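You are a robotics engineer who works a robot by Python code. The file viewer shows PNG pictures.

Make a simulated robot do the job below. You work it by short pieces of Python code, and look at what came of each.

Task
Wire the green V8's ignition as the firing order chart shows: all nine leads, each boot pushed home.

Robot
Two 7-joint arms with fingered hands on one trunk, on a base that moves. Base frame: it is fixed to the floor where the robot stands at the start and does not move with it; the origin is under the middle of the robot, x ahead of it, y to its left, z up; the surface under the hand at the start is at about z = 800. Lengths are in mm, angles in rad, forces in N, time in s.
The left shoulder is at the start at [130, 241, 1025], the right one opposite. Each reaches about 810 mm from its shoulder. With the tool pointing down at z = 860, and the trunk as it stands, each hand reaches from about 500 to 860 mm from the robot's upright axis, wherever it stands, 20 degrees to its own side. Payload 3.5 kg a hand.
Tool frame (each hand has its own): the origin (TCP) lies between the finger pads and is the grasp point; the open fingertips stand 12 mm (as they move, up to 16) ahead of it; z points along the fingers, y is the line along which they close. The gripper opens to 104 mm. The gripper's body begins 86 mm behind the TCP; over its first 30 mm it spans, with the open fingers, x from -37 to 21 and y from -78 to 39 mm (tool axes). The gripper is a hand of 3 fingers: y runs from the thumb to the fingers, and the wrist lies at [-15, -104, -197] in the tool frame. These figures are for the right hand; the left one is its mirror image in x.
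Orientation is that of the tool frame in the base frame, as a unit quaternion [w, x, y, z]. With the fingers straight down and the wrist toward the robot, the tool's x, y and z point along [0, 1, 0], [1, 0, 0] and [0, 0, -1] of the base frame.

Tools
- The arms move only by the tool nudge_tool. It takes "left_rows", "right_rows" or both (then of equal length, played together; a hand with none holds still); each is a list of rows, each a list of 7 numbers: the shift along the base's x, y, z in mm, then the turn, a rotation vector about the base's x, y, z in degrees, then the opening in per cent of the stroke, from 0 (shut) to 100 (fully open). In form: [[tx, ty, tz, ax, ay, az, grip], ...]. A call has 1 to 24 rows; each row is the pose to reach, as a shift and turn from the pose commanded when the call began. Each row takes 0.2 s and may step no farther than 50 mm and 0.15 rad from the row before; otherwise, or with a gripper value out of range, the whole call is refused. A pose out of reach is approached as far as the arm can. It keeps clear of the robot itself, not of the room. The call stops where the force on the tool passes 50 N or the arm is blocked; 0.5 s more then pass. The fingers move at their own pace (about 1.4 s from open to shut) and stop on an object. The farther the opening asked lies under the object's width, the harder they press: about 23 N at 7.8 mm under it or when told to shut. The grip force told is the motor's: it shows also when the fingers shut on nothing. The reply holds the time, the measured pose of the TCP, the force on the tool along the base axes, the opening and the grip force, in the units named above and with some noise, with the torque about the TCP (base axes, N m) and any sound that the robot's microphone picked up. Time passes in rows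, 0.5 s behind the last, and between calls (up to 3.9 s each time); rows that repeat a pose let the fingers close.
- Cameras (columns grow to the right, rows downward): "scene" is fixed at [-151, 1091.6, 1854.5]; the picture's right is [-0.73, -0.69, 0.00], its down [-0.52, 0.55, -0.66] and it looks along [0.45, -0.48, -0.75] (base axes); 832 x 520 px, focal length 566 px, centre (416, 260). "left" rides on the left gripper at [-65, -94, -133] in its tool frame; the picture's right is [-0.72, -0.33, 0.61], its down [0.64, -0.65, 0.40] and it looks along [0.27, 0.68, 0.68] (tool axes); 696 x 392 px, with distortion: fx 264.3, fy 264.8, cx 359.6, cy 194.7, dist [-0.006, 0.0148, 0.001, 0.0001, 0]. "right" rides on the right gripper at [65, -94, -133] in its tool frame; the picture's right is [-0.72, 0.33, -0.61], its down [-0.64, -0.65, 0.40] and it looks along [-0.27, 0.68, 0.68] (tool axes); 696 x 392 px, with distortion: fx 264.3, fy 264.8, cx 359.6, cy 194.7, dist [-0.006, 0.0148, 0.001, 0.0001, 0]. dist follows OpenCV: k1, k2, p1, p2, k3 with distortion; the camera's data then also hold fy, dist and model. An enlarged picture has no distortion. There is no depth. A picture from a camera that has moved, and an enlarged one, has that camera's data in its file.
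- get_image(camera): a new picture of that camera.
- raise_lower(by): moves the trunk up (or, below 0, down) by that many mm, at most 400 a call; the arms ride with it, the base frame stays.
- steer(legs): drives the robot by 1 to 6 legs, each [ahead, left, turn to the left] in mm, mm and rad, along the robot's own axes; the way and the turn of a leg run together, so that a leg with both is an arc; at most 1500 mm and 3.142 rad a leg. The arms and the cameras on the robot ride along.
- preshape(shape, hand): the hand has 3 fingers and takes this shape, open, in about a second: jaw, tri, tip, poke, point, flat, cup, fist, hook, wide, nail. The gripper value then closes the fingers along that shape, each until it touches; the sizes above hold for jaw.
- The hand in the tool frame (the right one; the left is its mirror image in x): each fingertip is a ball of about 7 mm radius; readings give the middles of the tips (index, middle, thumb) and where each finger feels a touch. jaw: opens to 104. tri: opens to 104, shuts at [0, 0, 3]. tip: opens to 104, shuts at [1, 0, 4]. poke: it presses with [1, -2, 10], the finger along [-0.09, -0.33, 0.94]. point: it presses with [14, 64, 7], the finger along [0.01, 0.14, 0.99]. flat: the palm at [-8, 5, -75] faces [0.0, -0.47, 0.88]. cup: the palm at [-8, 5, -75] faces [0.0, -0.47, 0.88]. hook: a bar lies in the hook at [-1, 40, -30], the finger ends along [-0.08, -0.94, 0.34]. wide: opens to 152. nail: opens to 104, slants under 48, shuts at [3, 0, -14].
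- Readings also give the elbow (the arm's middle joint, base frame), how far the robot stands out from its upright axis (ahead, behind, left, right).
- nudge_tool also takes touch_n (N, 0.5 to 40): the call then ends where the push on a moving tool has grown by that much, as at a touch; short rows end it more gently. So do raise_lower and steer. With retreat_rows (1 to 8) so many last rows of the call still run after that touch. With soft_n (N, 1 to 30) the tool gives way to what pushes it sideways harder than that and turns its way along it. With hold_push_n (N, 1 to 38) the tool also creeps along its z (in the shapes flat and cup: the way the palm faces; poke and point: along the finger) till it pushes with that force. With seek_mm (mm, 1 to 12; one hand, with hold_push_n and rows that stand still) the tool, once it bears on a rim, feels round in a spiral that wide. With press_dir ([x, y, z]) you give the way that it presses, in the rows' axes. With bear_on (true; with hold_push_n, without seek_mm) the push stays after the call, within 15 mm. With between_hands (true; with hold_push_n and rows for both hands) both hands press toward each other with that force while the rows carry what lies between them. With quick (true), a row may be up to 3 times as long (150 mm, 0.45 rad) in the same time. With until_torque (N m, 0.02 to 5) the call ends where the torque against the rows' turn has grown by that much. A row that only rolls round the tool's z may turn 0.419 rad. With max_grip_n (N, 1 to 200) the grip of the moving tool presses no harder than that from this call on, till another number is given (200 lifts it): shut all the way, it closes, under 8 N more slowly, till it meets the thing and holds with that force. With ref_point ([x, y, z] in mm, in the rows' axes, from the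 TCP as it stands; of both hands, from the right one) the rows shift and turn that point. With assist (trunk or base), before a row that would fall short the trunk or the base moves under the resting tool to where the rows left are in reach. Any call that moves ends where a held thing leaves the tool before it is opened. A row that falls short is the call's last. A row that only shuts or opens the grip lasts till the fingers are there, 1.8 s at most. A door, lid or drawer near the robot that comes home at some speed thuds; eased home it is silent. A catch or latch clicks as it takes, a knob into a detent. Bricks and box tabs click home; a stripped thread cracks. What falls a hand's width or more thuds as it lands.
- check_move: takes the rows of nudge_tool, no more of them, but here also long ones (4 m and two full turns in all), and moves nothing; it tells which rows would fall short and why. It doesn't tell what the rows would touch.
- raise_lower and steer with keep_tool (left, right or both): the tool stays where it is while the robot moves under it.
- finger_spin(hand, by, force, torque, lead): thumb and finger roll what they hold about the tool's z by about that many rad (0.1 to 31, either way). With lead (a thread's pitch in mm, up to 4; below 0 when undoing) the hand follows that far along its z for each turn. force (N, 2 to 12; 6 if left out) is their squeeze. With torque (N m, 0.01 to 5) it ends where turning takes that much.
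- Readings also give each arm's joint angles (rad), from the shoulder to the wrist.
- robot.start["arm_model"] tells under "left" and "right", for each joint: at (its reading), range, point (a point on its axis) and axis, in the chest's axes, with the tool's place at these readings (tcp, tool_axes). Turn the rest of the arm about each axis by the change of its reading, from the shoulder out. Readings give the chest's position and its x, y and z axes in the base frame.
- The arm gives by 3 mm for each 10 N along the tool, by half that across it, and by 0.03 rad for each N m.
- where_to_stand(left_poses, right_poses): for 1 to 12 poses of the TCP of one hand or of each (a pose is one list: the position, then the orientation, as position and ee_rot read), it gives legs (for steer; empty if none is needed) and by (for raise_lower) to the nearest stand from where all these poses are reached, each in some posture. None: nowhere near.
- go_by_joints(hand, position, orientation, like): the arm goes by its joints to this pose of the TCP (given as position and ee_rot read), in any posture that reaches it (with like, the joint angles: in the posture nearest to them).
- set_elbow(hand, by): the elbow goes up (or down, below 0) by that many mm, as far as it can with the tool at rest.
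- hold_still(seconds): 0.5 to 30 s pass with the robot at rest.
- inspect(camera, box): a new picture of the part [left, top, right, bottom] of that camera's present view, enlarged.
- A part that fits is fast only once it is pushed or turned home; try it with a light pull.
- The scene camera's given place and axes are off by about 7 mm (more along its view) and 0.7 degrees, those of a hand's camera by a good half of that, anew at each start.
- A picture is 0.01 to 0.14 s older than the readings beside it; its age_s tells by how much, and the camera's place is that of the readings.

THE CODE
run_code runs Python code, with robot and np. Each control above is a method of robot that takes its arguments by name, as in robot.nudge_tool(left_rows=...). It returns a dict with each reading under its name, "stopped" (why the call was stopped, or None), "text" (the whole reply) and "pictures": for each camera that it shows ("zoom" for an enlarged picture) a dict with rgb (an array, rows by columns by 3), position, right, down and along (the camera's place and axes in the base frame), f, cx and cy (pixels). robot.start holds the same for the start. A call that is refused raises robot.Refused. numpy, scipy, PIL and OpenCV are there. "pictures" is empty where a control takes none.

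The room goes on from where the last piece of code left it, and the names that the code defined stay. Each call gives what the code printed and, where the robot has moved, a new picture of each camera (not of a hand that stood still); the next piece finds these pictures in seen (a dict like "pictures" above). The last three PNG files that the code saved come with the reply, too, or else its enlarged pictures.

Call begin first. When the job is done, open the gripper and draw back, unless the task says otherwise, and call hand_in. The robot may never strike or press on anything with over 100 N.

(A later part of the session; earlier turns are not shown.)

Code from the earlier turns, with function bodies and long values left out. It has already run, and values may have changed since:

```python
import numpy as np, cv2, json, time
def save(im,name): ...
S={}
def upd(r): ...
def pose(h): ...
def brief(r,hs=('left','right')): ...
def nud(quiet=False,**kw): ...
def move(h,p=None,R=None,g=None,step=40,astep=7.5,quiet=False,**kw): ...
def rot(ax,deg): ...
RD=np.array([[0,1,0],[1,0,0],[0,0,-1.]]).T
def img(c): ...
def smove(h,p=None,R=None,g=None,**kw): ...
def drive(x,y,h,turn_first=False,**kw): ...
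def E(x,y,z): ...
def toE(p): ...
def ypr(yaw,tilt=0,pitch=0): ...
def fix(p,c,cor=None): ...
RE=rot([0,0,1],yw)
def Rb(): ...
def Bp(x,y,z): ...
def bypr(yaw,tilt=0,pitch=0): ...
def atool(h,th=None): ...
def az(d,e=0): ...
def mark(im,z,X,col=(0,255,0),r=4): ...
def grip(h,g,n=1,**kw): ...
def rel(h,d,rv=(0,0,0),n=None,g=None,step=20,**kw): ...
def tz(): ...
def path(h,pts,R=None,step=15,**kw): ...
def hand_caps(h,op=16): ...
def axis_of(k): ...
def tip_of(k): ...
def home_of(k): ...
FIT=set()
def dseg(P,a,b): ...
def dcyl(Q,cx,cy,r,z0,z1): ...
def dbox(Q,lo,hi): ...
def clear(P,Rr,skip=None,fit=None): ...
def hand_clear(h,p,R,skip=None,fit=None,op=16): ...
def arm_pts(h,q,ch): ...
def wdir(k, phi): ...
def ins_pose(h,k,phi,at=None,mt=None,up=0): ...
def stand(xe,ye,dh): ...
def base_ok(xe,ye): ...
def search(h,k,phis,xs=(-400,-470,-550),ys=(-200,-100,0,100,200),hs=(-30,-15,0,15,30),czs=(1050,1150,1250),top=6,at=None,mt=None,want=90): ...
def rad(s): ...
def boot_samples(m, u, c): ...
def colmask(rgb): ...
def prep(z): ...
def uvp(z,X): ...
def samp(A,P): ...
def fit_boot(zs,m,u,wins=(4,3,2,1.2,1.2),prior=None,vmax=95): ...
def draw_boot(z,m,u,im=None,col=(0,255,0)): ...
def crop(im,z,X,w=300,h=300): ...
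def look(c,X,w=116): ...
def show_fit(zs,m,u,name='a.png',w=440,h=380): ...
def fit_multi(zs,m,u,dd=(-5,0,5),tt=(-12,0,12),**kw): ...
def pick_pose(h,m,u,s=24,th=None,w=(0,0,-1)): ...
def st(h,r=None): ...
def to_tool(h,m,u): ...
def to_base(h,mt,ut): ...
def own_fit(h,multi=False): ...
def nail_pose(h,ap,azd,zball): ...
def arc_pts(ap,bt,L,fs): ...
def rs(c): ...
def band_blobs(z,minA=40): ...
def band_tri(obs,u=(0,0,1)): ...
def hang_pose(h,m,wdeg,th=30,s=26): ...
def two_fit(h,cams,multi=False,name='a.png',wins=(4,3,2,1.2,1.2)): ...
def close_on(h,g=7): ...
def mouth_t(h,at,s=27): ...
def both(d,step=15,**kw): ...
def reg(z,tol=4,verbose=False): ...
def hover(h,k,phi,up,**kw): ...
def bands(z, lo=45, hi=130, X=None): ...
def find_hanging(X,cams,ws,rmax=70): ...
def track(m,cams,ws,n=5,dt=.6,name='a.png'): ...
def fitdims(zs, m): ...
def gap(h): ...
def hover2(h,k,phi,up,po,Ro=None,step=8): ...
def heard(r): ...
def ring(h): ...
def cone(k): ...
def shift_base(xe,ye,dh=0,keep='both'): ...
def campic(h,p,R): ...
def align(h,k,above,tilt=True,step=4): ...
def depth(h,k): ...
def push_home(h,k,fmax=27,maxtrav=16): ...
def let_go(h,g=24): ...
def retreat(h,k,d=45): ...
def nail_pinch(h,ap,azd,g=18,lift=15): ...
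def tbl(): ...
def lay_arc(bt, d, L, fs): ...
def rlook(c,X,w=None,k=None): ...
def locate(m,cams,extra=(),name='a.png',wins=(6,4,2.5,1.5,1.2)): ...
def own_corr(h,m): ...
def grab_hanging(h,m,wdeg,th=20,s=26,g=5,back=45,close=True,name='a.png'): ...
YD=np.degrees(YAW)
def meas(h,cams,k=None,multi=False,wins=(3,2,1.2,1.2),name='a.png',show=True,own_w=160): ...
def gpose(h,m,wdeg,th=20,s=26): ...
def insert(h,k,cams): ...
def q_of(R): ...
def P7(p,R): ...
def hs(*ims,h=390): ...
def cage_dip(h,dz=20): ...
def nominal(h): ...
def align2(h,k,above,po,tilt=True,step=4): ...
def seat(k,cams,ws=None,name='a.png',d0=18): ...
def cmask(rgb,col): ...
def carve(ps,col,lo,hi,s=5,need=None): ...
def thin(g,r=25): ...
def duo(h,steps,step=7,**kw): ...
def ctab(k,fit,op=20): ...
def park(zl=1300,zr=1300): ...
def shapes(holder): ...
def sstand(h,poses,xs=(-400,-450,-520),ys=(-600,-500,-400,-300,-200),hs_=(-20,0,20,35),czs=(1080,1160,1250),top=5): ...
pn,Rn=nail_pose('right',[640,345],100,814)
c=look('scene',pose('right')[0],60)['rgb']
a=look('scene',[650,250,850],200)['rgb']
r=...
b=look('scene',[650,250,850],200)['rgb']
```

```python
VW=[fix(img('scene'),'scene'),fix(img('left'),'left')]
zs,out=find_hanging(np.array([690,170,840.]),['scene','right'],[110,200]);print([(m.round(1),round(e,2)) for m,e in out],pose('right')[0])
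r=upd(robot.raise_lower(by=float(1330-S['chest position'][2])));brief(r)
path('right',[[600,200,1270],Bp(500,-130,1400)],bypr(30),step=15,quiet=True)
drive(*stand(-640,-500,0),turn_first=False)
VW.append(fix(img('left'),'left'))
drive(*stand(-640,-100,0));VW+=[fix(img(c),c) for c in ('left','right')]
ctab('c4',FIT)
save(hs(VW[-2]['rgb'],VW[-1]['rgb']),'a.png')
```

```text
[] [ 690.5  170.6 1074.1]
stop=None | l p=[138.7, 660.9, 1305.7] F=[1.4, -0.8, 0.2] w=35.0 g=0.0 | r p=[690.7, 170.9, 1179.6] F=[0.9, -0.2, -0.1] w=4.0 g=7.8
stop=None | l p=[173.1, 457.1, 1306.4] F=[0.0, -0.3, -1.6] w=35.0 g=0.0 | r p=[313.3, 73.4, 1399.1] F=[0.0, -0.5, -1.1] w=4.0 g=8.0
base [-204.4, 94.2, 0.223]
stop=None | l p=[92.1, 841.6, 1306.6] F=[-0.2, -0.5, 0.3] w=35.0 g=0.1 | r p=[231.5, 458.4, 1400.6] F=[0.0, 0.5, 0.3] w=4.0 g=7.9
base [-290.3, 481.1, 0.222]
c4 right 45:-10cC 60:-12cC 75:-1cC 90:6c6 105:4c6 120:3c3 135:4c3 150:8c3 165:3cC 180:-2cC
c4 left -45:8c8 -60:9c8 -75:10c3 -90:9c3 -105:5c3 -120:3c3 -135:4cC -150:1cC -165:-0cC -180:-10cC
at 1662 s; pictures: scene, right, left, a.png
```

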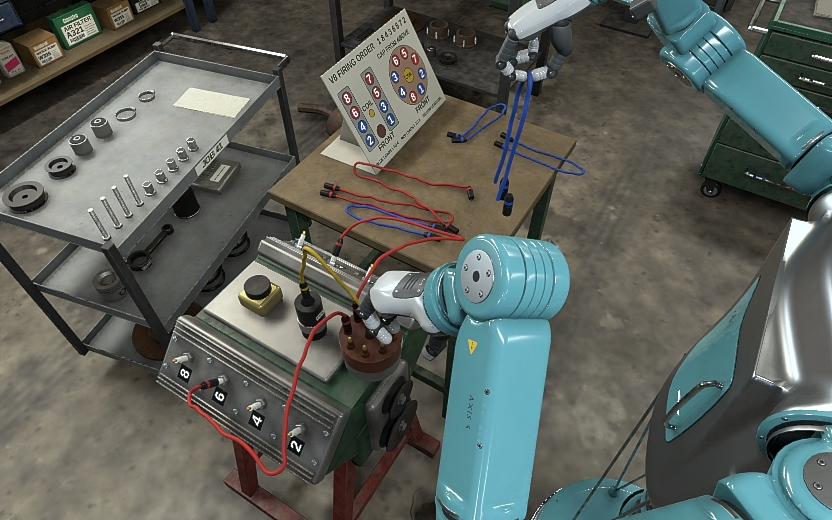

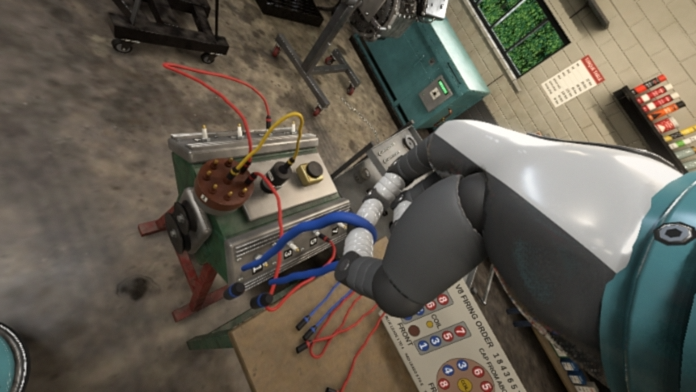

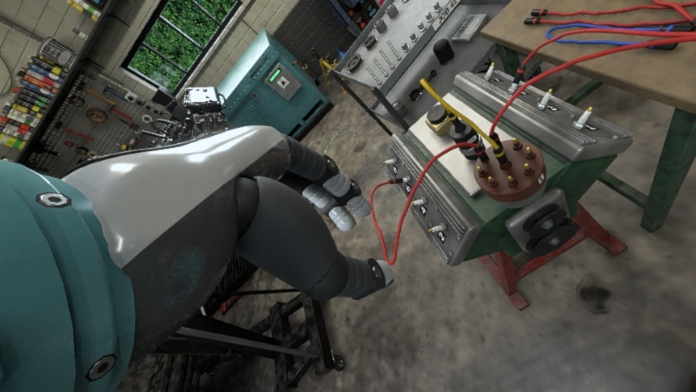

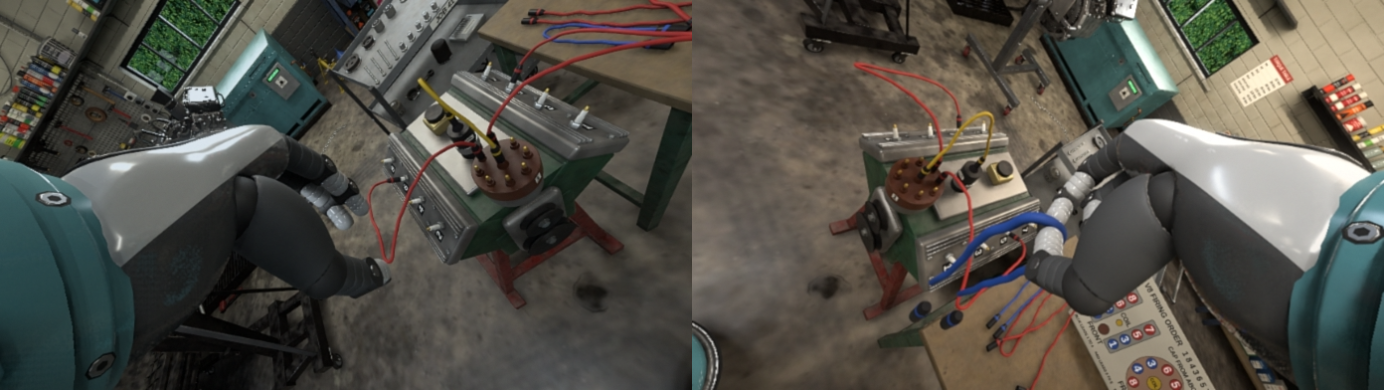

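```python
def cmask(rgb,col):
    hsv=cv2.cvtColor(np.ascontiguousarray(rgb),cv2.COLOR_RGB2HSV).astype(int);H,Sa,V=hsv[...,0],hsv[...,1],hsv[...,2]
    if col=='r': m=((H<5)|(H>172))&(Sa>115)&(V>85)
    elif col=='b': m=(H>103)&(H<122)&(Sa>110)&(V>55)
    else: m=(H>18)&(H<32)&(Sa>150)&(V>80)
    return m
g6=carve(VW,'r',(-60,20,840),(300,380,1100),s=5,need=4)
print([(np.round(a).astype(int).tolist(),int(n)) for a,n in thin(g6,30)])
g5=carve(VW,'r',(-60,-380,850),(300,-20,1100),s=5,need=4)
print([(np.round(a).astype(int).tolist(),int(n)) for a,n in thin(g5,30)])
gy=carve(VW,'y',(-20,-60,1000),(200,60,1200),s=5,need=4)
print([(np.round(a).astype(int).tolist(),int(n)) for a,n in thin(gy,30)])
```

```text
[([-28, 272, 987], 65), ([-16, 301, 962], 32), ([-11, 130, 1092], 10), ([-10, 242, 1003], 46), ([-10, 70, 1100], 1), ([3, 148, 1063], 3), ([7, 210, 1017], 43), ([15, 176, 1034], 71), ([12, 296, 962], 40), ([19, 92, 1072], 17), ([22, 131, 1053], 57), ([30, 61, 1057], 52), ([32, 148, 1036], 64), ([29, 188, 1015], 34), ([37, 90, 1053], 57), ([40, 43, 1034], 44), ([41, 113, 1043], 32), ([42, 289, 964], 38), ([48, 75, 1036], 25), ([45, 157, 1020], 11), ([50, 45, 1020], 1), ([54, 91, 1030], 7), ([71, 288, 961], 29), ([101, 284, 963], 42), ([107, 292, 951], 23), ([131, 285, 951], 44), ([156, 275, 950], 16), ([165, 281, 939], 20), ([199, 275, 923], 11), ([228, 234, 894], 8), ([240, 213, 860], 12), ([241, 245, 879], 4)]
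[([-38, -226, 1068], 10), ([-25, -254, 999], 75), ([-18, -232, 1020], 72), ([-20, -209, 1049], 24), ([-19, -181, 1084], 15), ([-5, -296, 952], 64), ([-8, -288, 1001], 28), ([-5, -240, 991], 19), ([1, -220, 1006], 50), ([1, -198, 1025], 50), ([3, -104, 1083], 28), ([8, -174, 1040], 54), ([11, -289, 964], 17), ([12, -145, 1055], 65), ([13, -80, 1072], 34), ([18, -295, 936], 41), ([18, -117, 1062], 53), ([19, -189, 1014], 16), ([26, -164, 1026], 51), ([27, -65, 1051], 79), ([29, -290, 952], 10), ([31, -136, 1035], 65), ([31, -100, 1051], 73), ([37, -44, 1030], 67), ([39, -292, 923], 9), ([46, -108, 1029], 58), ([45, -75, 1032], 53), ([46, -34, 1012], 35), ([42, -155, 1011], 9), ([55, -120, 1011], 4), ([59, -61, 1012], 25), ([57, -96, 1016], 7), ([60, -35, 1000], 1), ([90, -281, 967], 21), ([85, -232, 1025], 8), ([110, -282, 952], 40), ([122, -275, 971], 24), ([138, -277, 947], 42), ([137, -267, 982], 11), ([147, -271, 964], 11), ([142, -240, 972], 2), ([167, -274, 934], 57), ([179, -252, 942], 30), ([196, -268, 917], 62), ([196, -244, 928], 23), ([216, -252, 905], 78), ([228, -267, 888], 15), ([233, -236, 886], 43), ([242, -218, 863], 27), ([246, -251, 874], 39), ([257, -246, 858], 18)]
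[([8, 1, 1021], 35), ([20, 5, 1048], 27), ([33, 11, 1075], 22), ([43, 19, 1107], 23), ([57, 24, 1134], 24), ([77, 26, 1154], 25), ([105, 18, 1141], 13), ([117, 13, 1110], 16), ([130, 8, 1074], 12), ([143, 5, 1041], 17), ([148, 2, 1018], 9)]
at 1662 s; pictures: none, as the robot has not moved
```

```python
def dens(pts,s=6):
    pts=np.array(pts,float);o=[pts[0]]
    for a,b in zip(pts[:-1],pts[1:]):
        n=max(1,int(np.linalg.norm(b-a)/s));o+=[a+(b-a)*(i+1)/n for i in range(n)]
    return np.array([E(*q) for q in o])
CAB={'6':dens([(40,16,1000),(38,35,1028),(35,60,1045),(30,100,1050),(20,176,1030),(-10,242,1003),(-22,275,982),(-10,296,965),(42,289,964),(101,284,960),(156,278,945),(199,273,923),(235,255,890),(244,232,868)]),
     '5':dens([(40,-16,1000),(37,-44,1032),(31,-100,1051),(18,-160,1042),(0,-215,1015),(-22,-255,995),(-8,-292,958),(30,-290,952),(110,-282,952),(167,-274,934),(216,-255,905),(244,-232,868)]),
     'y':dens([(0,0,1009),(20,5,1048),(43,19,1107),(57,24,1134),(77,26,1154),(105,18,1141),(130,8,1074),(150,0,1009)])}
def cab_clear(h,p,R,op=16,keys=None):
    P,Rr=hand_caps(h,op);P=np.array(P)@R.T+p;Rr=np.array(Rr);out=[]
    for k,c in CAB.items():
        if keys and k not in keys: continue
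        D=np.linalg.norm(P[:,None]-c[None],axis=2)-Rr[:,None]-3;i,j=np.unravel_index(D.argmin(),D.shape)
        out.append((round(float(D[i,j])),k,np.round(np.array(hand_caps(h,op)[0])[i]).astype(int).tolist()))
    return min(out)
at=atool('left',np.radians(20));mt=np.array([0,1,3.])+at*28
for k in ('p4','p2'):
  for phi in range(-120,121,20):
    p,R=ins_pose('left',k,phi,at,mt,0);p2,_=ins_pose('left',k,phi,at,mt,35)
    print(k,phi,'wrist',toE(p+R@[15,-104,-197]).round(),'y',(R[:,1]@RE).round(1),cab_clear('left',p,R),cab_clear('left',p2,R),hand_clear('left',p,R,k))
for phi in (-45,-60,-75,-90):
    p,R=ins_pose('left','c4',phi,at,mt,0);print(phi,cab_clear('left',p,R))
```

```text
p4 -120 wrist [ 95. 434. 898.] y [ 0.9 -0.4  0.4] (5, '6', [-12, 30, -82]) (-4, '6', [-11, 32, -54]) (35.7, 'p6')
p4 -100 wrist [ 55. 416. 915.] y [ 1.  -0.1  0.1] (11, '6', [-65, -94, -140]) (5, '6', [-10, 32, -48]) (39.8, 'cover1')
p4 -80 wrist [ 26. 391. 941.] y [ 1.   0.1 -0.1] (-1, '6', [-65, -94, -140]) (16, '6', [-10, 32, -48]) (39.8, 'cover1')
p4 -60 wrist [ 12. 359. 972.] y [ 0.9  0.4 -0.4] (-2, '6', [15, -65, -145]) (14, '6', [15, -65, -145]) (39.8, 'cover1')
p4 -40 wrist [  14.  327. 1005.] y [ 0.6  0.5 -0.5] (-33, '6', [15, -65, -145]) (-6, '6', [15, -65, -145]) (39.8, 'cover1')
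p4 -20 wrist [  31.  296. 1035.] y [ 0.3  0.7 -0.7] (-34, '6', [15, -65, -145]) (-9, '6', [0, -29, -86]) (39.8, 'cover1')
p4 0 wrist [  62.  272. 1059.] y [-0.   0.7 -0.7] (-21, '6', [9, -30, -122]) (-11, '6', [0, -29, -86]) (39.8, 'cover1')
p4 20 wrist [ 103.  256. 1075.] y [-0.3  0.7 -0.7] (-17, '6', [8, -15, -115]) (-11, '6', [6, 0, -108]) (39.8, 'cover1')
p4 40 wrist [ 149.  252. 1080.] y [-0.6  0.5 -0.5] (-13, '6', [6, 0, -108]) (-15, '6', [5, 15, -100]) (39.8, 'cover1')
p4 60 wrist [ 194.  258. 1073.] y [-0.9  0.4 -0.4] (-10, '6', [6, 0, -108]) (-18, '6', [5, 15, -100]) (39.8, 'cover1')
p4 80 wrist [ 233.  276. 1056.] y [-1.   0.1 -0.1] (-7, '6', [6, 0, -108]) (-10, '6', [5, 15, -100]) (39.8, 'cover1')
p4 100 wrist [ 262.  302. 1030.] y [-1.  -0.1  0.1] (-7, '6', [6, 0, -108]) (-13, '6', [0, -33, -61]) (39.8, 'cover1')
p4 120 wrist [276. 333. 999.] y [-0.9 -0.4  0.4] (-13, '6', [0, -28, -95]) (-7, '6', [0, -33, -61]) (39.8, 'cover1')
p2 -120 wrist [ -5. 434. 898.] y [ 0.9 -0.4  0.4] (31, '6', [5, 15, -100]) (15, '6', [-12, 30, -76]) (39.9, 'cover1')
p2 -100 wrist [-45. 417. 915.] y [ 1.  -0.1  0.1] (23, '6', [-65, -94, -140]) (26, '6', [-12, 30, -76]) (39.9, 'cover1')
p2 -80 wrist [-73. 391. 941.] y [ 1.   0.1 -0.1] (9, '6', [-65, -94, -140]) (32, '6', [0, -30, -78]) (39.9, 'cover1')
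p2 -60 wrist [-88. 360. 972.] y [ 0.9  0.4 -0.4] (-1, '6', [-65, -94, -140]) (16, '6', [15, -65, -145]) (39.9, 'cover1')
p2 -40 wrist [ -86.  327. 1005.] y [ 0.6  0.5 -0.5] (-12, '6', [15, -65, -145]) (2, '6', [15, -65, -145]) (39.9, 'cover1')
p2 -20 wrist [ -69.  296. 1035.] y [ 0.3  0.7 -0.7] (-32, '6', [15, -65, -145]) (-10, '6', [9, -30, -122]) (39.9, 'cover1')
p2 0 wrist [ -38.  272. 1059.] y [-0.   0.7 -0.7] (-42, '6', [15, -65, -145]) (-18, '6', [8, -15, -115]) (39.9, 'cover1')
p2 20 wrist [   3.  257. 1075.] y [-0.3  0.7 -0.7] (-30, '6', [15, -65, -145]) (-22, '6', [6, 0, -108]) (39.9, 'cover1')
p2 40 wrist [  49.  252. 1080.] y [-0.6  0.5 -0.5] (-6, '6', [15, -65, -145]) (-22, '6', [5, 15, -100]) (39.9, 'cover1')
p2 60 wrist [  94.  259. 1073.] y [-0.9  0.4 -0.4] (1, '6', [6, 0, -108]) (-24, '6', [5, 15, -100]) (39.9, 'cover1')
p2 80 wrist [ 134.  276. 1056.] y [-1.   0.1 -0.1] (0, '6', [15, -65, -145]) (-17, '6', [5, 15, -100]) (39.9, 'cover1')
p2 100 wrist [ 162.  302. 1030.] y [-1.  -0.1  0.1] (-18, '6', [15, -65, -145]) (-13, '6', [5, 15, -100]) (39.9, 'cover1')
p2 120 wrist [177. 333. 999.] y [-0.9 -0.4  0.4] (-30, '6', [15, -65, -145]) (-13, '6', [5, 15, -100]) (39.9, 'cover1')
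-45 (24, '6', [-11, 32, -54])
-60 (17, '6', [-11, 32, -54])
-75 (12, '6', [18, 38, -68])
-90 (1, '6', [18, 38, -68])
at 1662 s; pictures: none, as the robot has not moved
```

```python
drive(*stand(-640,-10,0));drive(*stand(-550,-10,0))
smove('right',E(-60,30,1365),ypr(25),step=12,quiet=True)
m0=E(-68,48,1100);W=YD-70
pg,Rg=gpose('left',m0,W)
smove('left',pg-az(W)*120+[0,0,15],Rg,g=36,step=25,quiet=True)
upd(robot.hold_still(seconds=20))
print(np.round(S['left_joint angles'],2),np.round(S['right_joint angles'],2))
zs,out=find_hanging(m0+[0,0,25],['left','right'],[220,150])
print([(toE(m).round(1),round(e,2)) for m,e in out])
save(hs(zs[0]['rgb'],zs[1]['rgb']),'a.png')
```

```text
stop=None | l p=[77.3, 931.0, 1306.9] F=[-0.4, 0.1, 0.0] w=35.0 g=0.0 | r p=[216.2, 548.8, 1400.3] F=[0.7, -0.4, -0.7] w=4.0 g=7.3
base [-302.8, 571.0, 0.223]
stop=None | l p=[162.9, 953.2, 1305.0] F=[-0.1, -0.2, -0.1] w=35.0 g=0.1 | r p=[301.3, 570.0, 1399.2] F=[0.2, -0.4, -0.6] w=4.0 g=8.0
base [-216.0, 590.8, 0.222]
[ 1.   0.9 -0.9  2.4  0.7 -1.7  1.6] [ 1.9  0.1 -1.1  1.4  1.3 -1.6  0.8]
[(array([ -63.8,   43.1, 1115.3]), 0.07), (array([ -38.8,   12.5, 1079.1]), 1.99)]
at 1695 s; pictures: scene, right, left, a.png
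```

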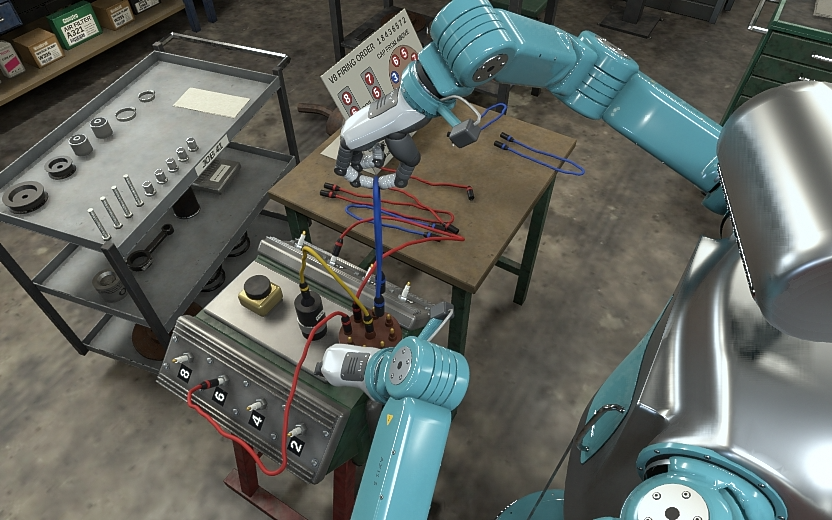

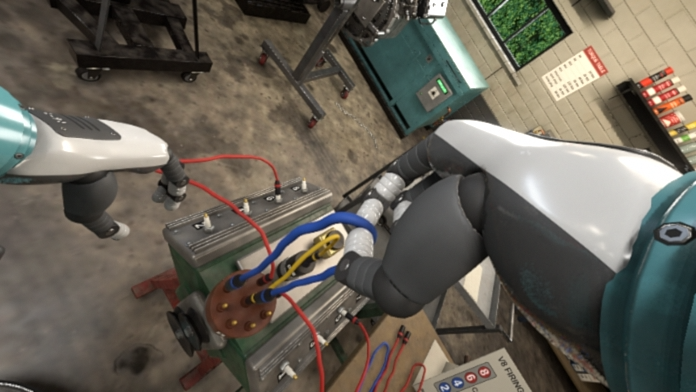

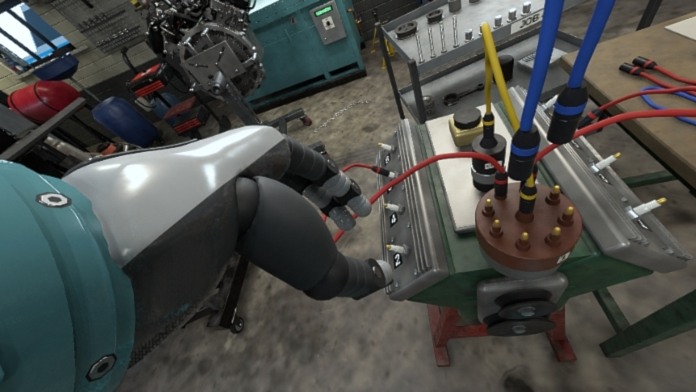

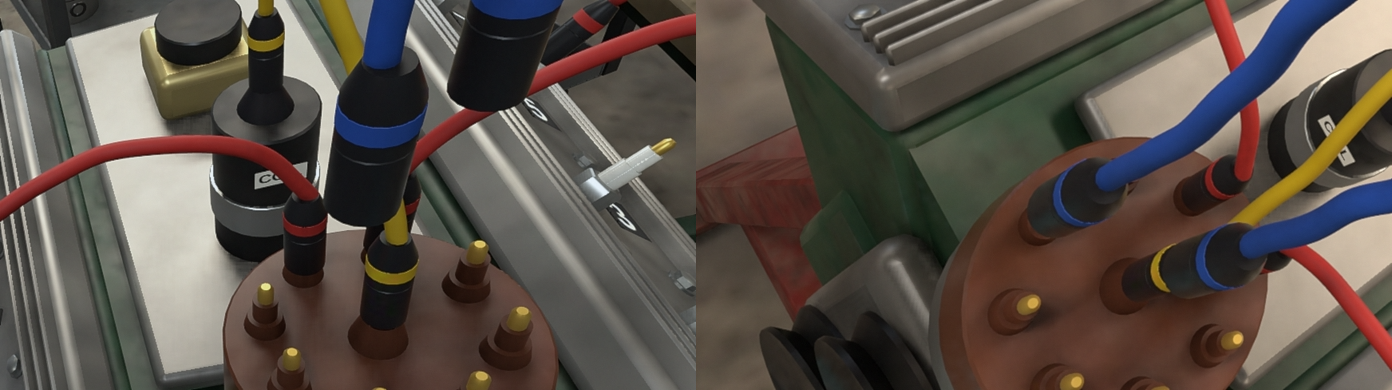

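```python
m=out[0][0]
m=track(m,['left','right','scene'],[150,110,70],n=3,dt=.5,name='b.png')
print('ring-cone',np.linalg.norm(ring('right')-(m+[0,0,45])))
r=grab_hanging('left',m,W,s=28)
if r:
    rel('right',RE@[0,-10,-20],step=7,quiet=True);print('gap',gap('left'))
```

```text
[ -55.5   39.  1104.8] [-0.0, -0.04, 1.0] [(3, 5), (33, 50), (89, 93)]
   [ -56.5   38.8 1105.3] [-0.0, -0.03, 1.0] [(5, 8), (32, 52), (89, 93)]
   [ -63.1   49.4 1117.6] [-0.04, -0.11, 0.99] [(12, 21), (20, 27), (12, 25)]
Traceback (most recent call last):
  File "code195", line 2, in <module>
    m=track(m,['left','right','scene'],[150,110,70],n=3,dt=.5,name='b.png')
  File "code77", line 9, in track
    show_fit(zs,m2,u2,name);ms=np.array(ms);c=(ms.max(0)+ms.min(0))/2;print('centre',toE(c),'span',np.ptp(ms,axis=0));return c
                                               ~~~~~~^^^
ValueError: zero-size array to reduction operation maximum which has no identity
at 1699 s; pictures: scene, b.png
```

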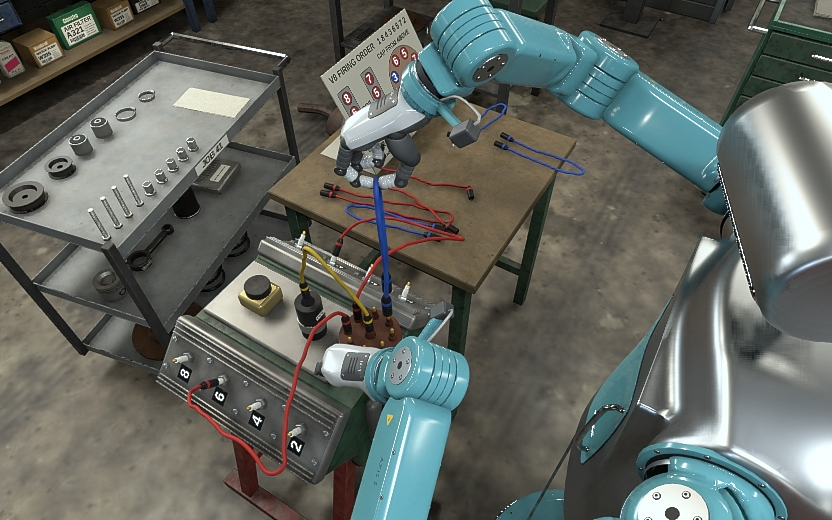

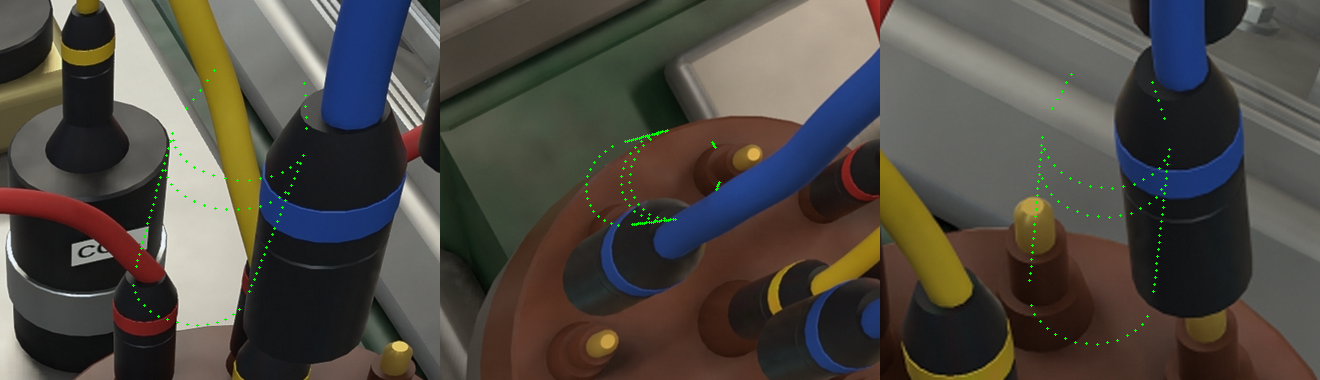

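```python
def swing(X,cams,ws,n=5,pick=None):
    ms=[]
    for i in range(n):
        upd(robot.hold_still(seconds=.5+.13*i))
        zs,out=find_hanging(X+[0,0,25],cams,ws,rmax=45)
        if out:
            m=min(out,key=lambda o:np.linalg.norm(o[0]-X)+o[1]*5)[0];ms.append(m);print('  ',toE(m).round(1))
    ms=np.array(ms);c=(ms.max(0)+ms.min(0))/2;print('centre',toE(c).round(1),'span',np.ptp(ms,axis=0).round(1));return c,np.ptp(ms,axis=0).max()
upd(robot.hold_still(seconds=30));upd(robot.hold_still(seconds=20))
m,sp=swing(E(-66,40,1112),['left','scene'],[220,90])
```

```text
[ -63.3   34.6 1107.8]
   [ -63.2   34.6 1107.9]
centre [ -63.2   34.6 1107.8] span [0.1 0.  0.1]
at 1753 s; pictures: scene, 2060_zoom.png, 2063_zoom.png, 2065_zoom.png
```

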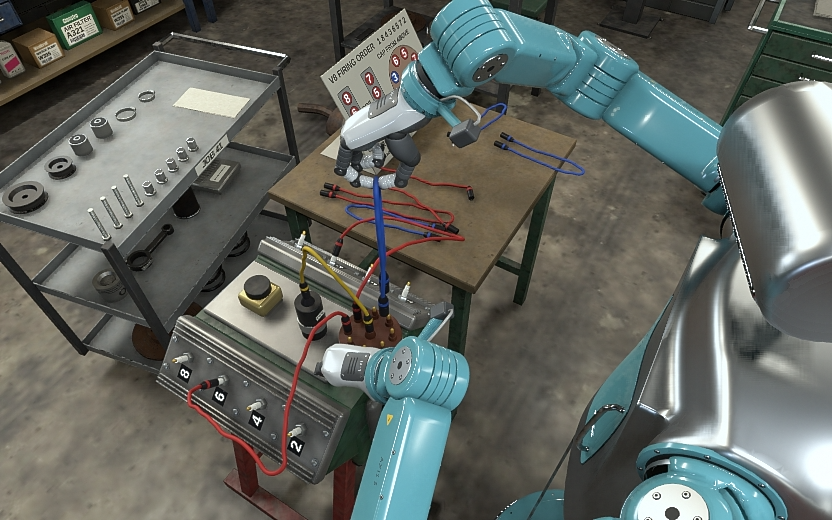

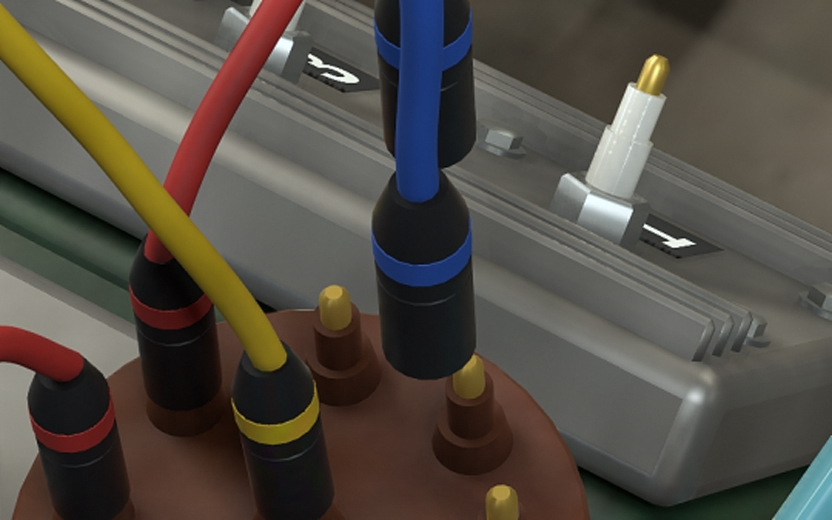

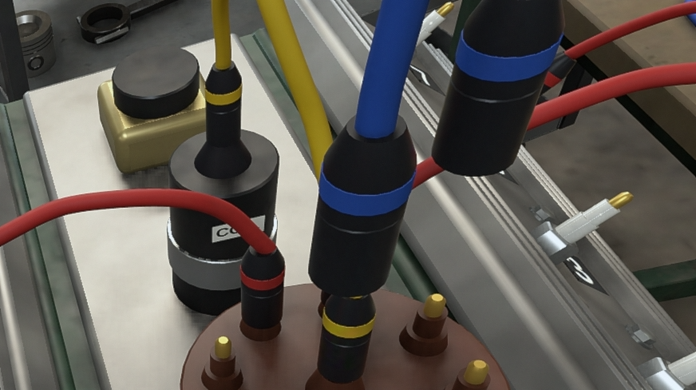

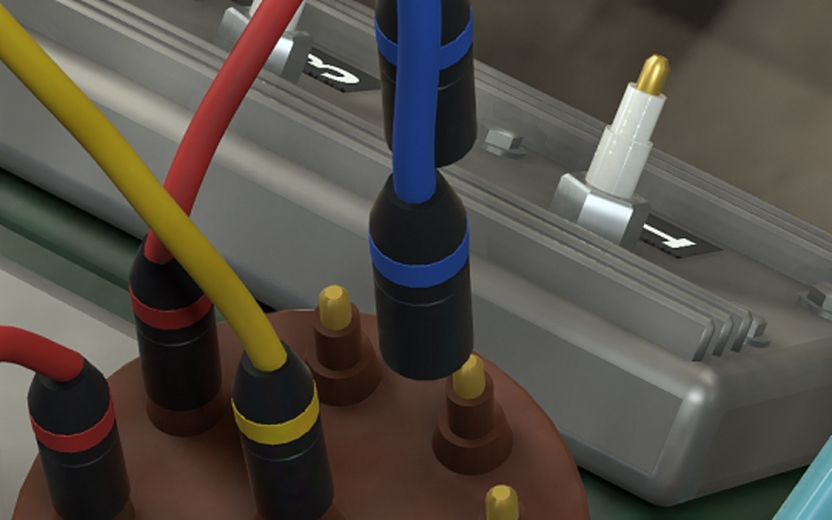

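```python
m,zz=locate(m,['left','right','scene'],wins=(4,2.5,1.5,1.2),name='b.png')
print('ring-cone',np.linalg.norm(ring('right')-(m+[0,0,45])))
r=grab_hanging('left',m,W,s=28)
if r:
    rel('right',RE@[0,-10,-20],step=7,quiet=True);print('gap',gap('left'))
```

```text
boot [ -65.8   38.8 1112.8] [0.0, 0.0, 1.0] [(73, 86), (64, 86), (83, 92)] [(7, [0.6, 1.3]), (3, [-3.6, 1.8]), (3, [-0.0, 0.1])]
ring-cone 225.888737237699
own view [ 0.7 -0.4  0.4] [(85, 91)]
stop=None | l p=[242.8, 743.9, 1143.8] F=[-0.2, 0.1, 0.3] w=35.0 g=0.1 || left joints allow a turn about the tool's z of: [3.84, -0.873]
stop=None | l p=[242.7, 743.8, 1143.7] F=[0.3, -0.3, 0.8] w=12.5 g=15.0 || left joints allow a turn about the tool's z of: [3.84, -0.873]
 tips [[-9.0, 11.5, 4.1], [10.0, 12.0, 2.4], [-0.4, -10.4, 1.8]] touch [[-5.5, 9.2, 3.6], [6.1, 9.1, 5.2], [-1.2, -5.6, 1.5]]
gap 208.80633139921113
at 1762 s; pictures: scene, right, left, b.png, a.png
```

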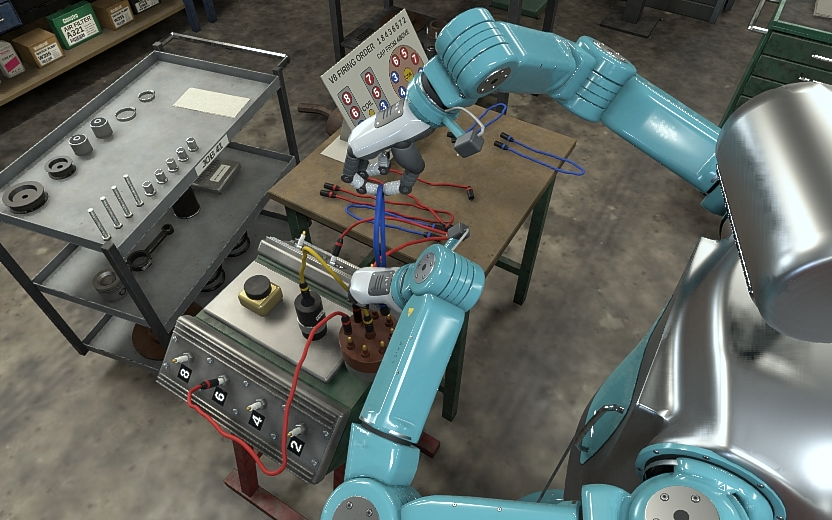

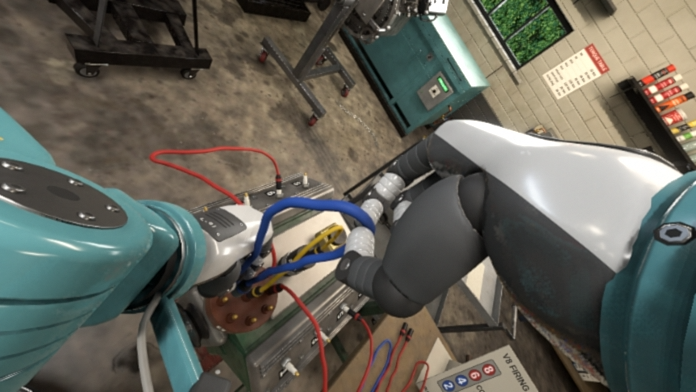

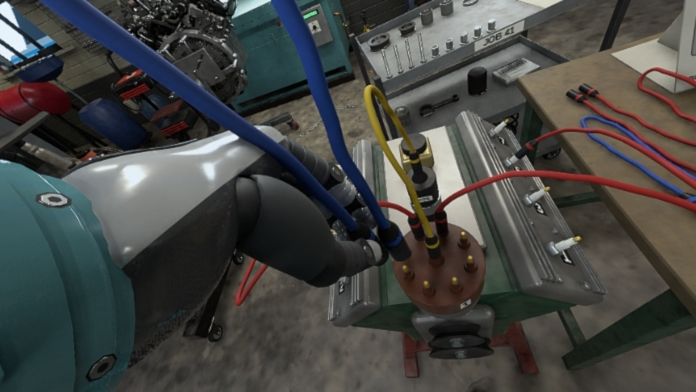

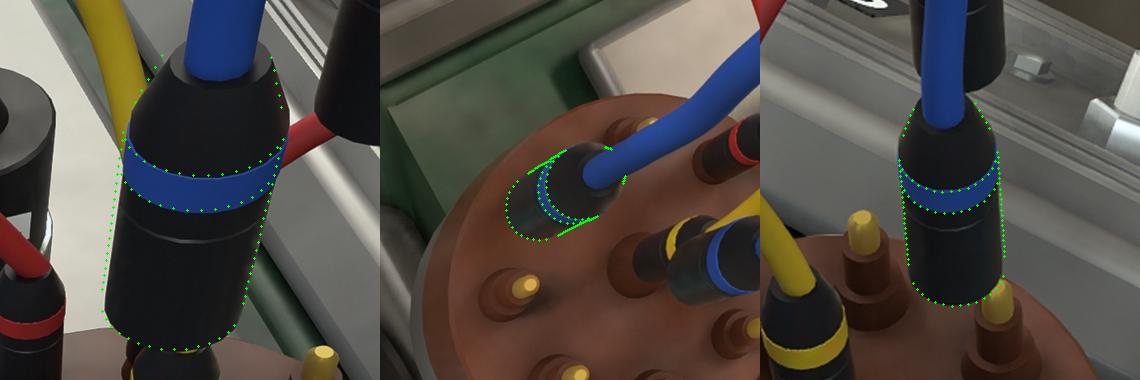

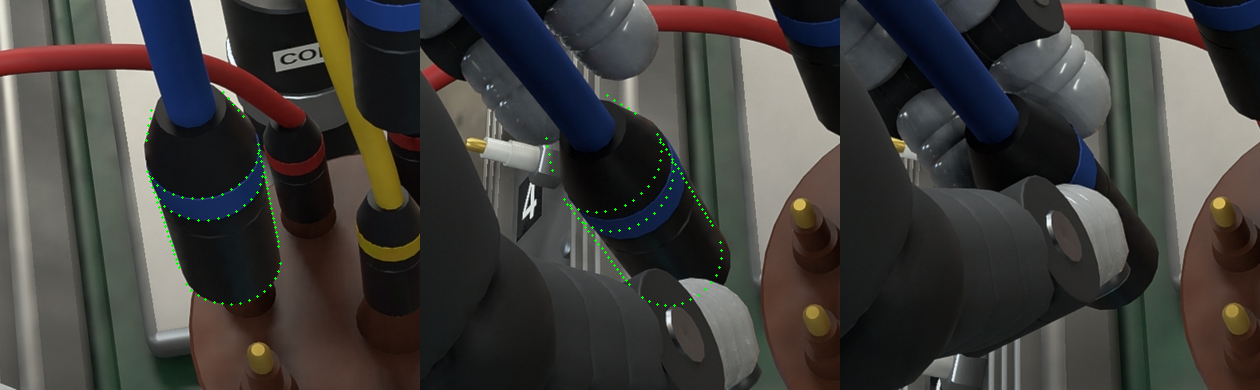

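```python
r=hover2('left','c4',-70,130,E(-52,-112,1265),ypr(70),step=8)
if r:
    upd(robot.hold_still(seconds=2))
    r=hover2('left','c4',-70,22,E(-52,-115,1135),ypr(70),step=8)
    zs=meas('left',['left','right'],'c4',multi=True,wins=(2.5,1.5,1.2))
print(np.round(S['left_joint angles'],2),np.round(S['right_joint angles'],2))
```

```text
stop=None | l p=[289.6, 756.3, 1133.6] F=[0.2, 0.8, 0.2] w=12.1 g=14.0 | r p=[292.1, 599.9, 1265.9] F=[-0.3, 0.5, 0.2] w=3.7 g=7.9 || left joints allow a turn about the tool's z of: [3.142, -1.92] / right joints allow a turn about the tool's z of: [3.142, -1.047]
gap 208
stop=None | l p=[292.7, 756.0, 1029.3] F=[0.7, 0.1, -0.9] w=11.4 g=13.4 | r p=[290.0, 595.5, 1133.3] F=[-1.5, -0.2, 0.0] w=3.4 g=8.2 || left joints allow a turn about the tool's z of: [1.047, -2.094] / right joints allow a turn about the tool's z of: [3.491, -1.571]
gap 194
 in hand: mouth [ 5.   0.1 30.2] s26 [-0.9  1.5  4.9] a [0.23, -0.05, 0.97] [(45, 56), (49, 62)] [(2, [1.3, 0.4]), (5, [-0.7, -0.7])] w 11.4 g 13.4
 to c4 : above tip 24.8 lateral(E) [ 2.6 -4.3  0. ] tilt 7.2
[ 1.   0.4 -1.2  1.8  0.4 -1.4  1.6] [ 1.3  0.6 -1.1  1.6  1.5 -1.3 -0.3]
at 1773 s; pictures: scene, right, left, a.png
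```

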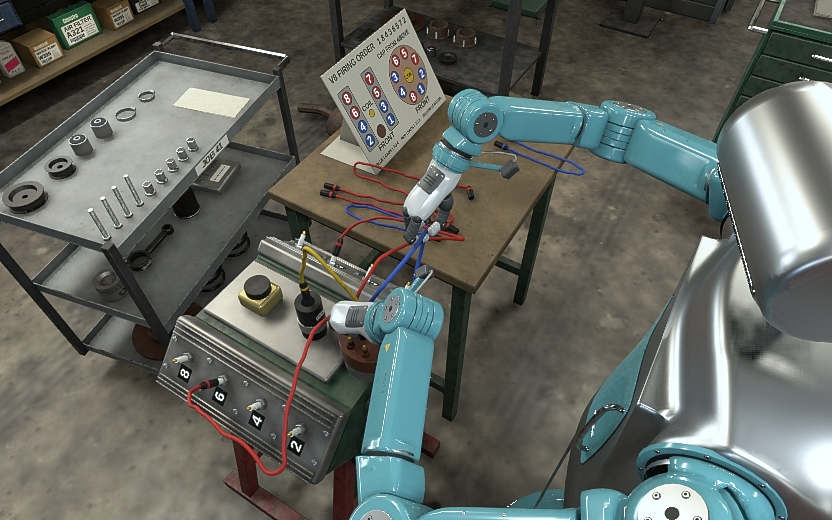

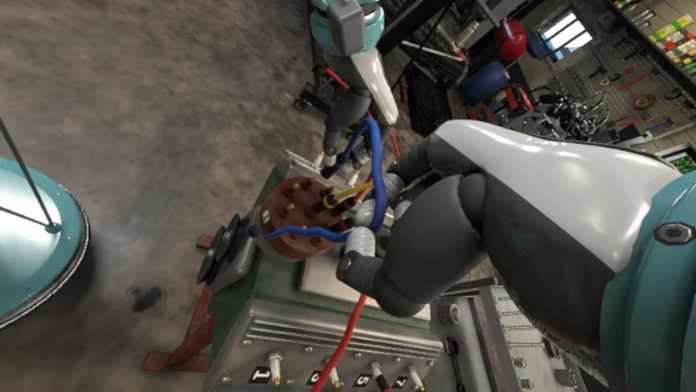

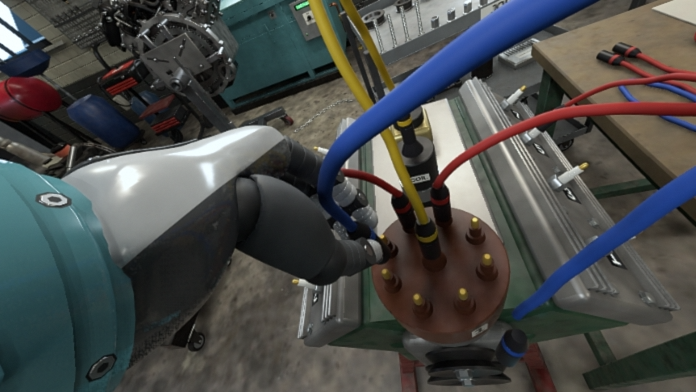

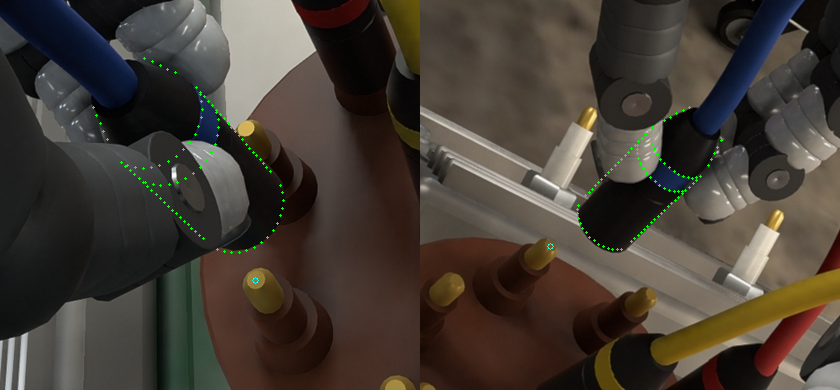

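```python
align2('left','c4',5,E(-52,-108,1128))
zs=meas('left',['left','right'],'c4',wins=(2.5,1.5,1.2));print(np.linalg.norm(ring('right')-cone('c4')))
```

```text
in hand: mouth [ 4.6  0.5 29.7] s26 [-1.1  2.2  4.4] a [0.22, -0.07, 0.97] [(47, 58), (48, 59)] [(4, [1.5, -0.6]), (3, [0.5, 0.4])] w 11.4 g 12.5
 to c4 : above tip 4.2 lateral(E) [-0.1 -0.7  0. ] tilt 1.3
211.08865717989926
at 1777 s; pictures: scene, right, left, a.png
```

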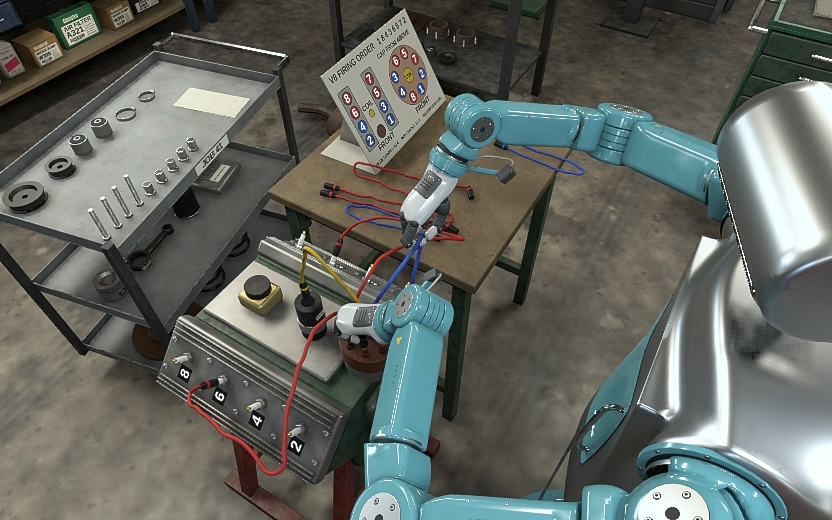

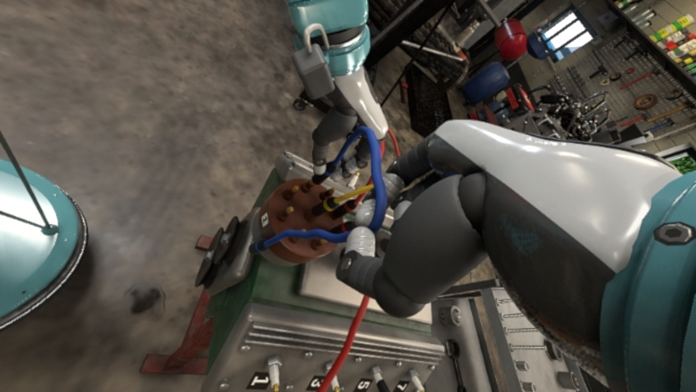

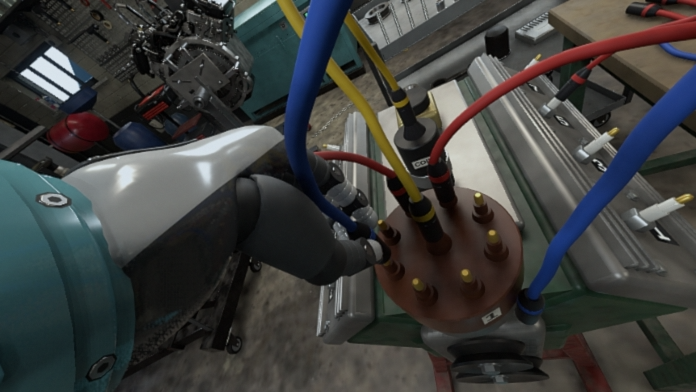

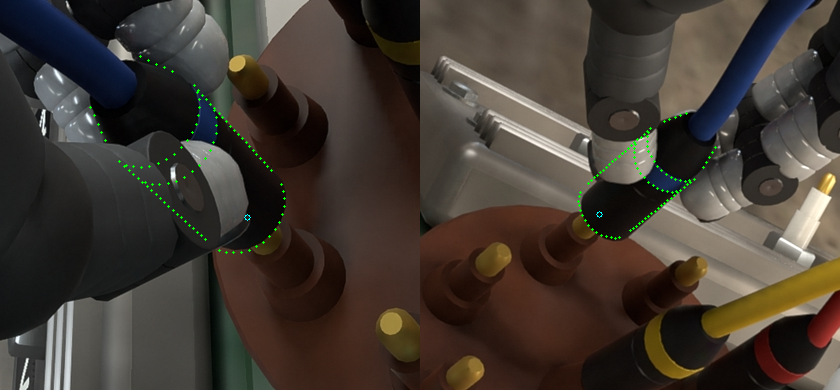

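```python
ok=insert('left','c4',['left','right'])
```

```text
stop=stopped in row 10 (left hand): the force on the tool changed by as much as was asked; the commanded pose now lies on the row's line, as far along as the tool got | l p=[288.9, 756.3, 994.7] F=[-0.8, 0.5, -0.3] w=9.7 g=19.0 || left joints allow a turn about the tool's z of: [1.222, -1.745] / stopped in row 10 (left hand): the force on the tool changed by as much as was asked; the commanded pose now lies on the row's line, as far along as the tool got
first stop at depth 9.6 True
  depth~9.9 F=2.7 side=0.6 w=11.6 g=22 
  depth~11.9 F=4.2 side=0.6 w=10.2 g=22 
  depth~12.7 F=7.8 side=0.6 w=10.2 g=22 
  depth~13.7 F=10.4 side=2.5 w=10.3 g=22 
  depth~14.5 F=14.7 side=0.9 w=10.3 g=22 
  depth~18.6 F=13.3 side=1.7 w=10.5 g=22 ['heard: snap']
  depth~18.7 F=15.4 side=1.3 w=10.5 g=22 
  snapped True F after easing [0.6, -0.4, 7.5]
at 1787 s; pictures: scene, left, a.png
```

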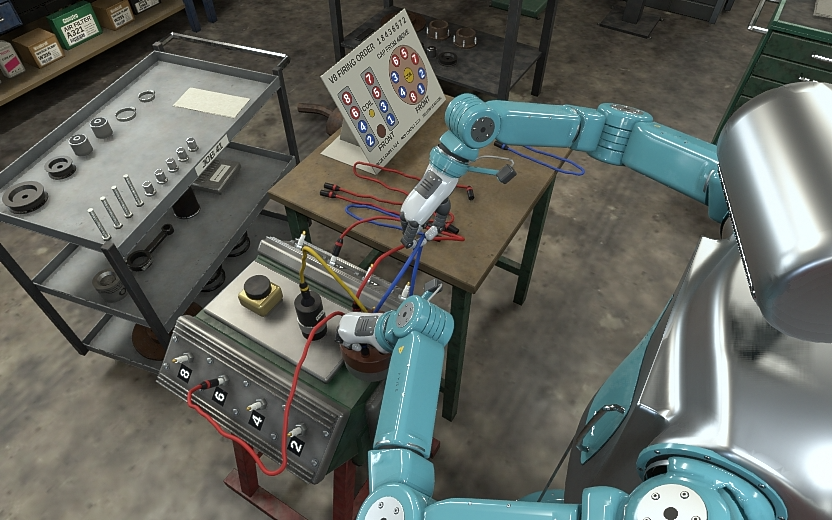

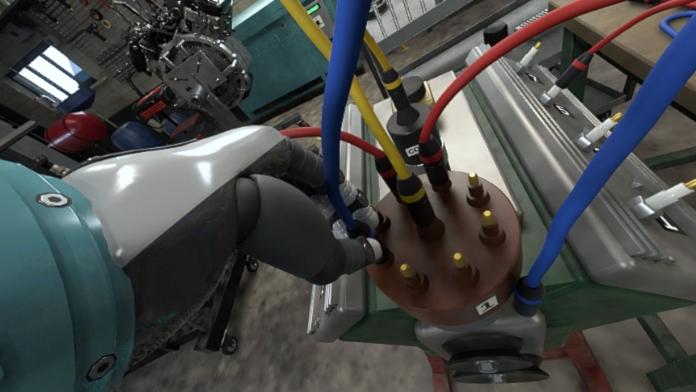

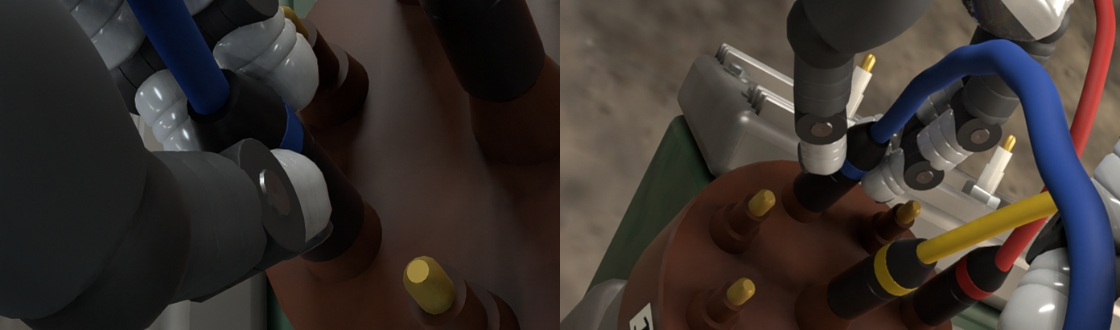

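```python
let_go('left');FIT.add('c4')
retreat('left','c4')
seat('c4',['left','right'],name='b.png')
pg,Rg=gpose('left',E(-92,108,912),YD-90,th=24)
path('left',[E(-50,130,1090),E(-90,250,1100)],Rg,step=20,quiet=True)
r=path('right',[E(-100,-85,1130),E(-140,-20,1145),E(-145,50,1155),E(-115,122,1156)],ypr(40),step=8,touch_n=3,quiet=True)
print(np.linalg.norm(ring('right')-cone('c4')))
shift_base(-590,90)
upd(robot.hold_still(seconds=25))
X=E(-95,105,935)
zs,out=find_hanging(X,['left','scene'],[200,100])
print([(toE(m).round(1),round(e,2)) for m,e in out])
save(hs(zs[0]['rgb'],zs[1]['rgb']),'a.png')
```

```text
c4 depth 19.9 lateral [-0.2  0.2  0. ] tilt 1.2 [(85, 92), (90, 92)]
stop=stopped in row 17 (right hand): the force on the tool changed by as much as was asked; the commanded pose now lies on the row's line, as far along as the tool got | r p=[191.1, 664.3, 1142.3] F=[1.4, 0.8, -1.2] w=3.1 g=8.0 || right joints allow a turn about the tool's z of: [2.618, -3.142] / stopped in row 17 (right hand): the force on the tool changed by as much as was asked; the commanded pose now lies on the row's line, as far along as the tool got
212.23655218003026
stop=None | l p=[176.5, 944.7, 1098.3] F=[0.2, -0.5, 0.1] w=24.3 g=0.0 | r p=[191.5, 663.4, 1144.1] F=[1.6, 0.4, -2.9] w=3.1 g=7.9
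base E [-586.3   91.2] 0.1
[]
at 1829 s; pictures: scene, right, left, b.png, a.png
```

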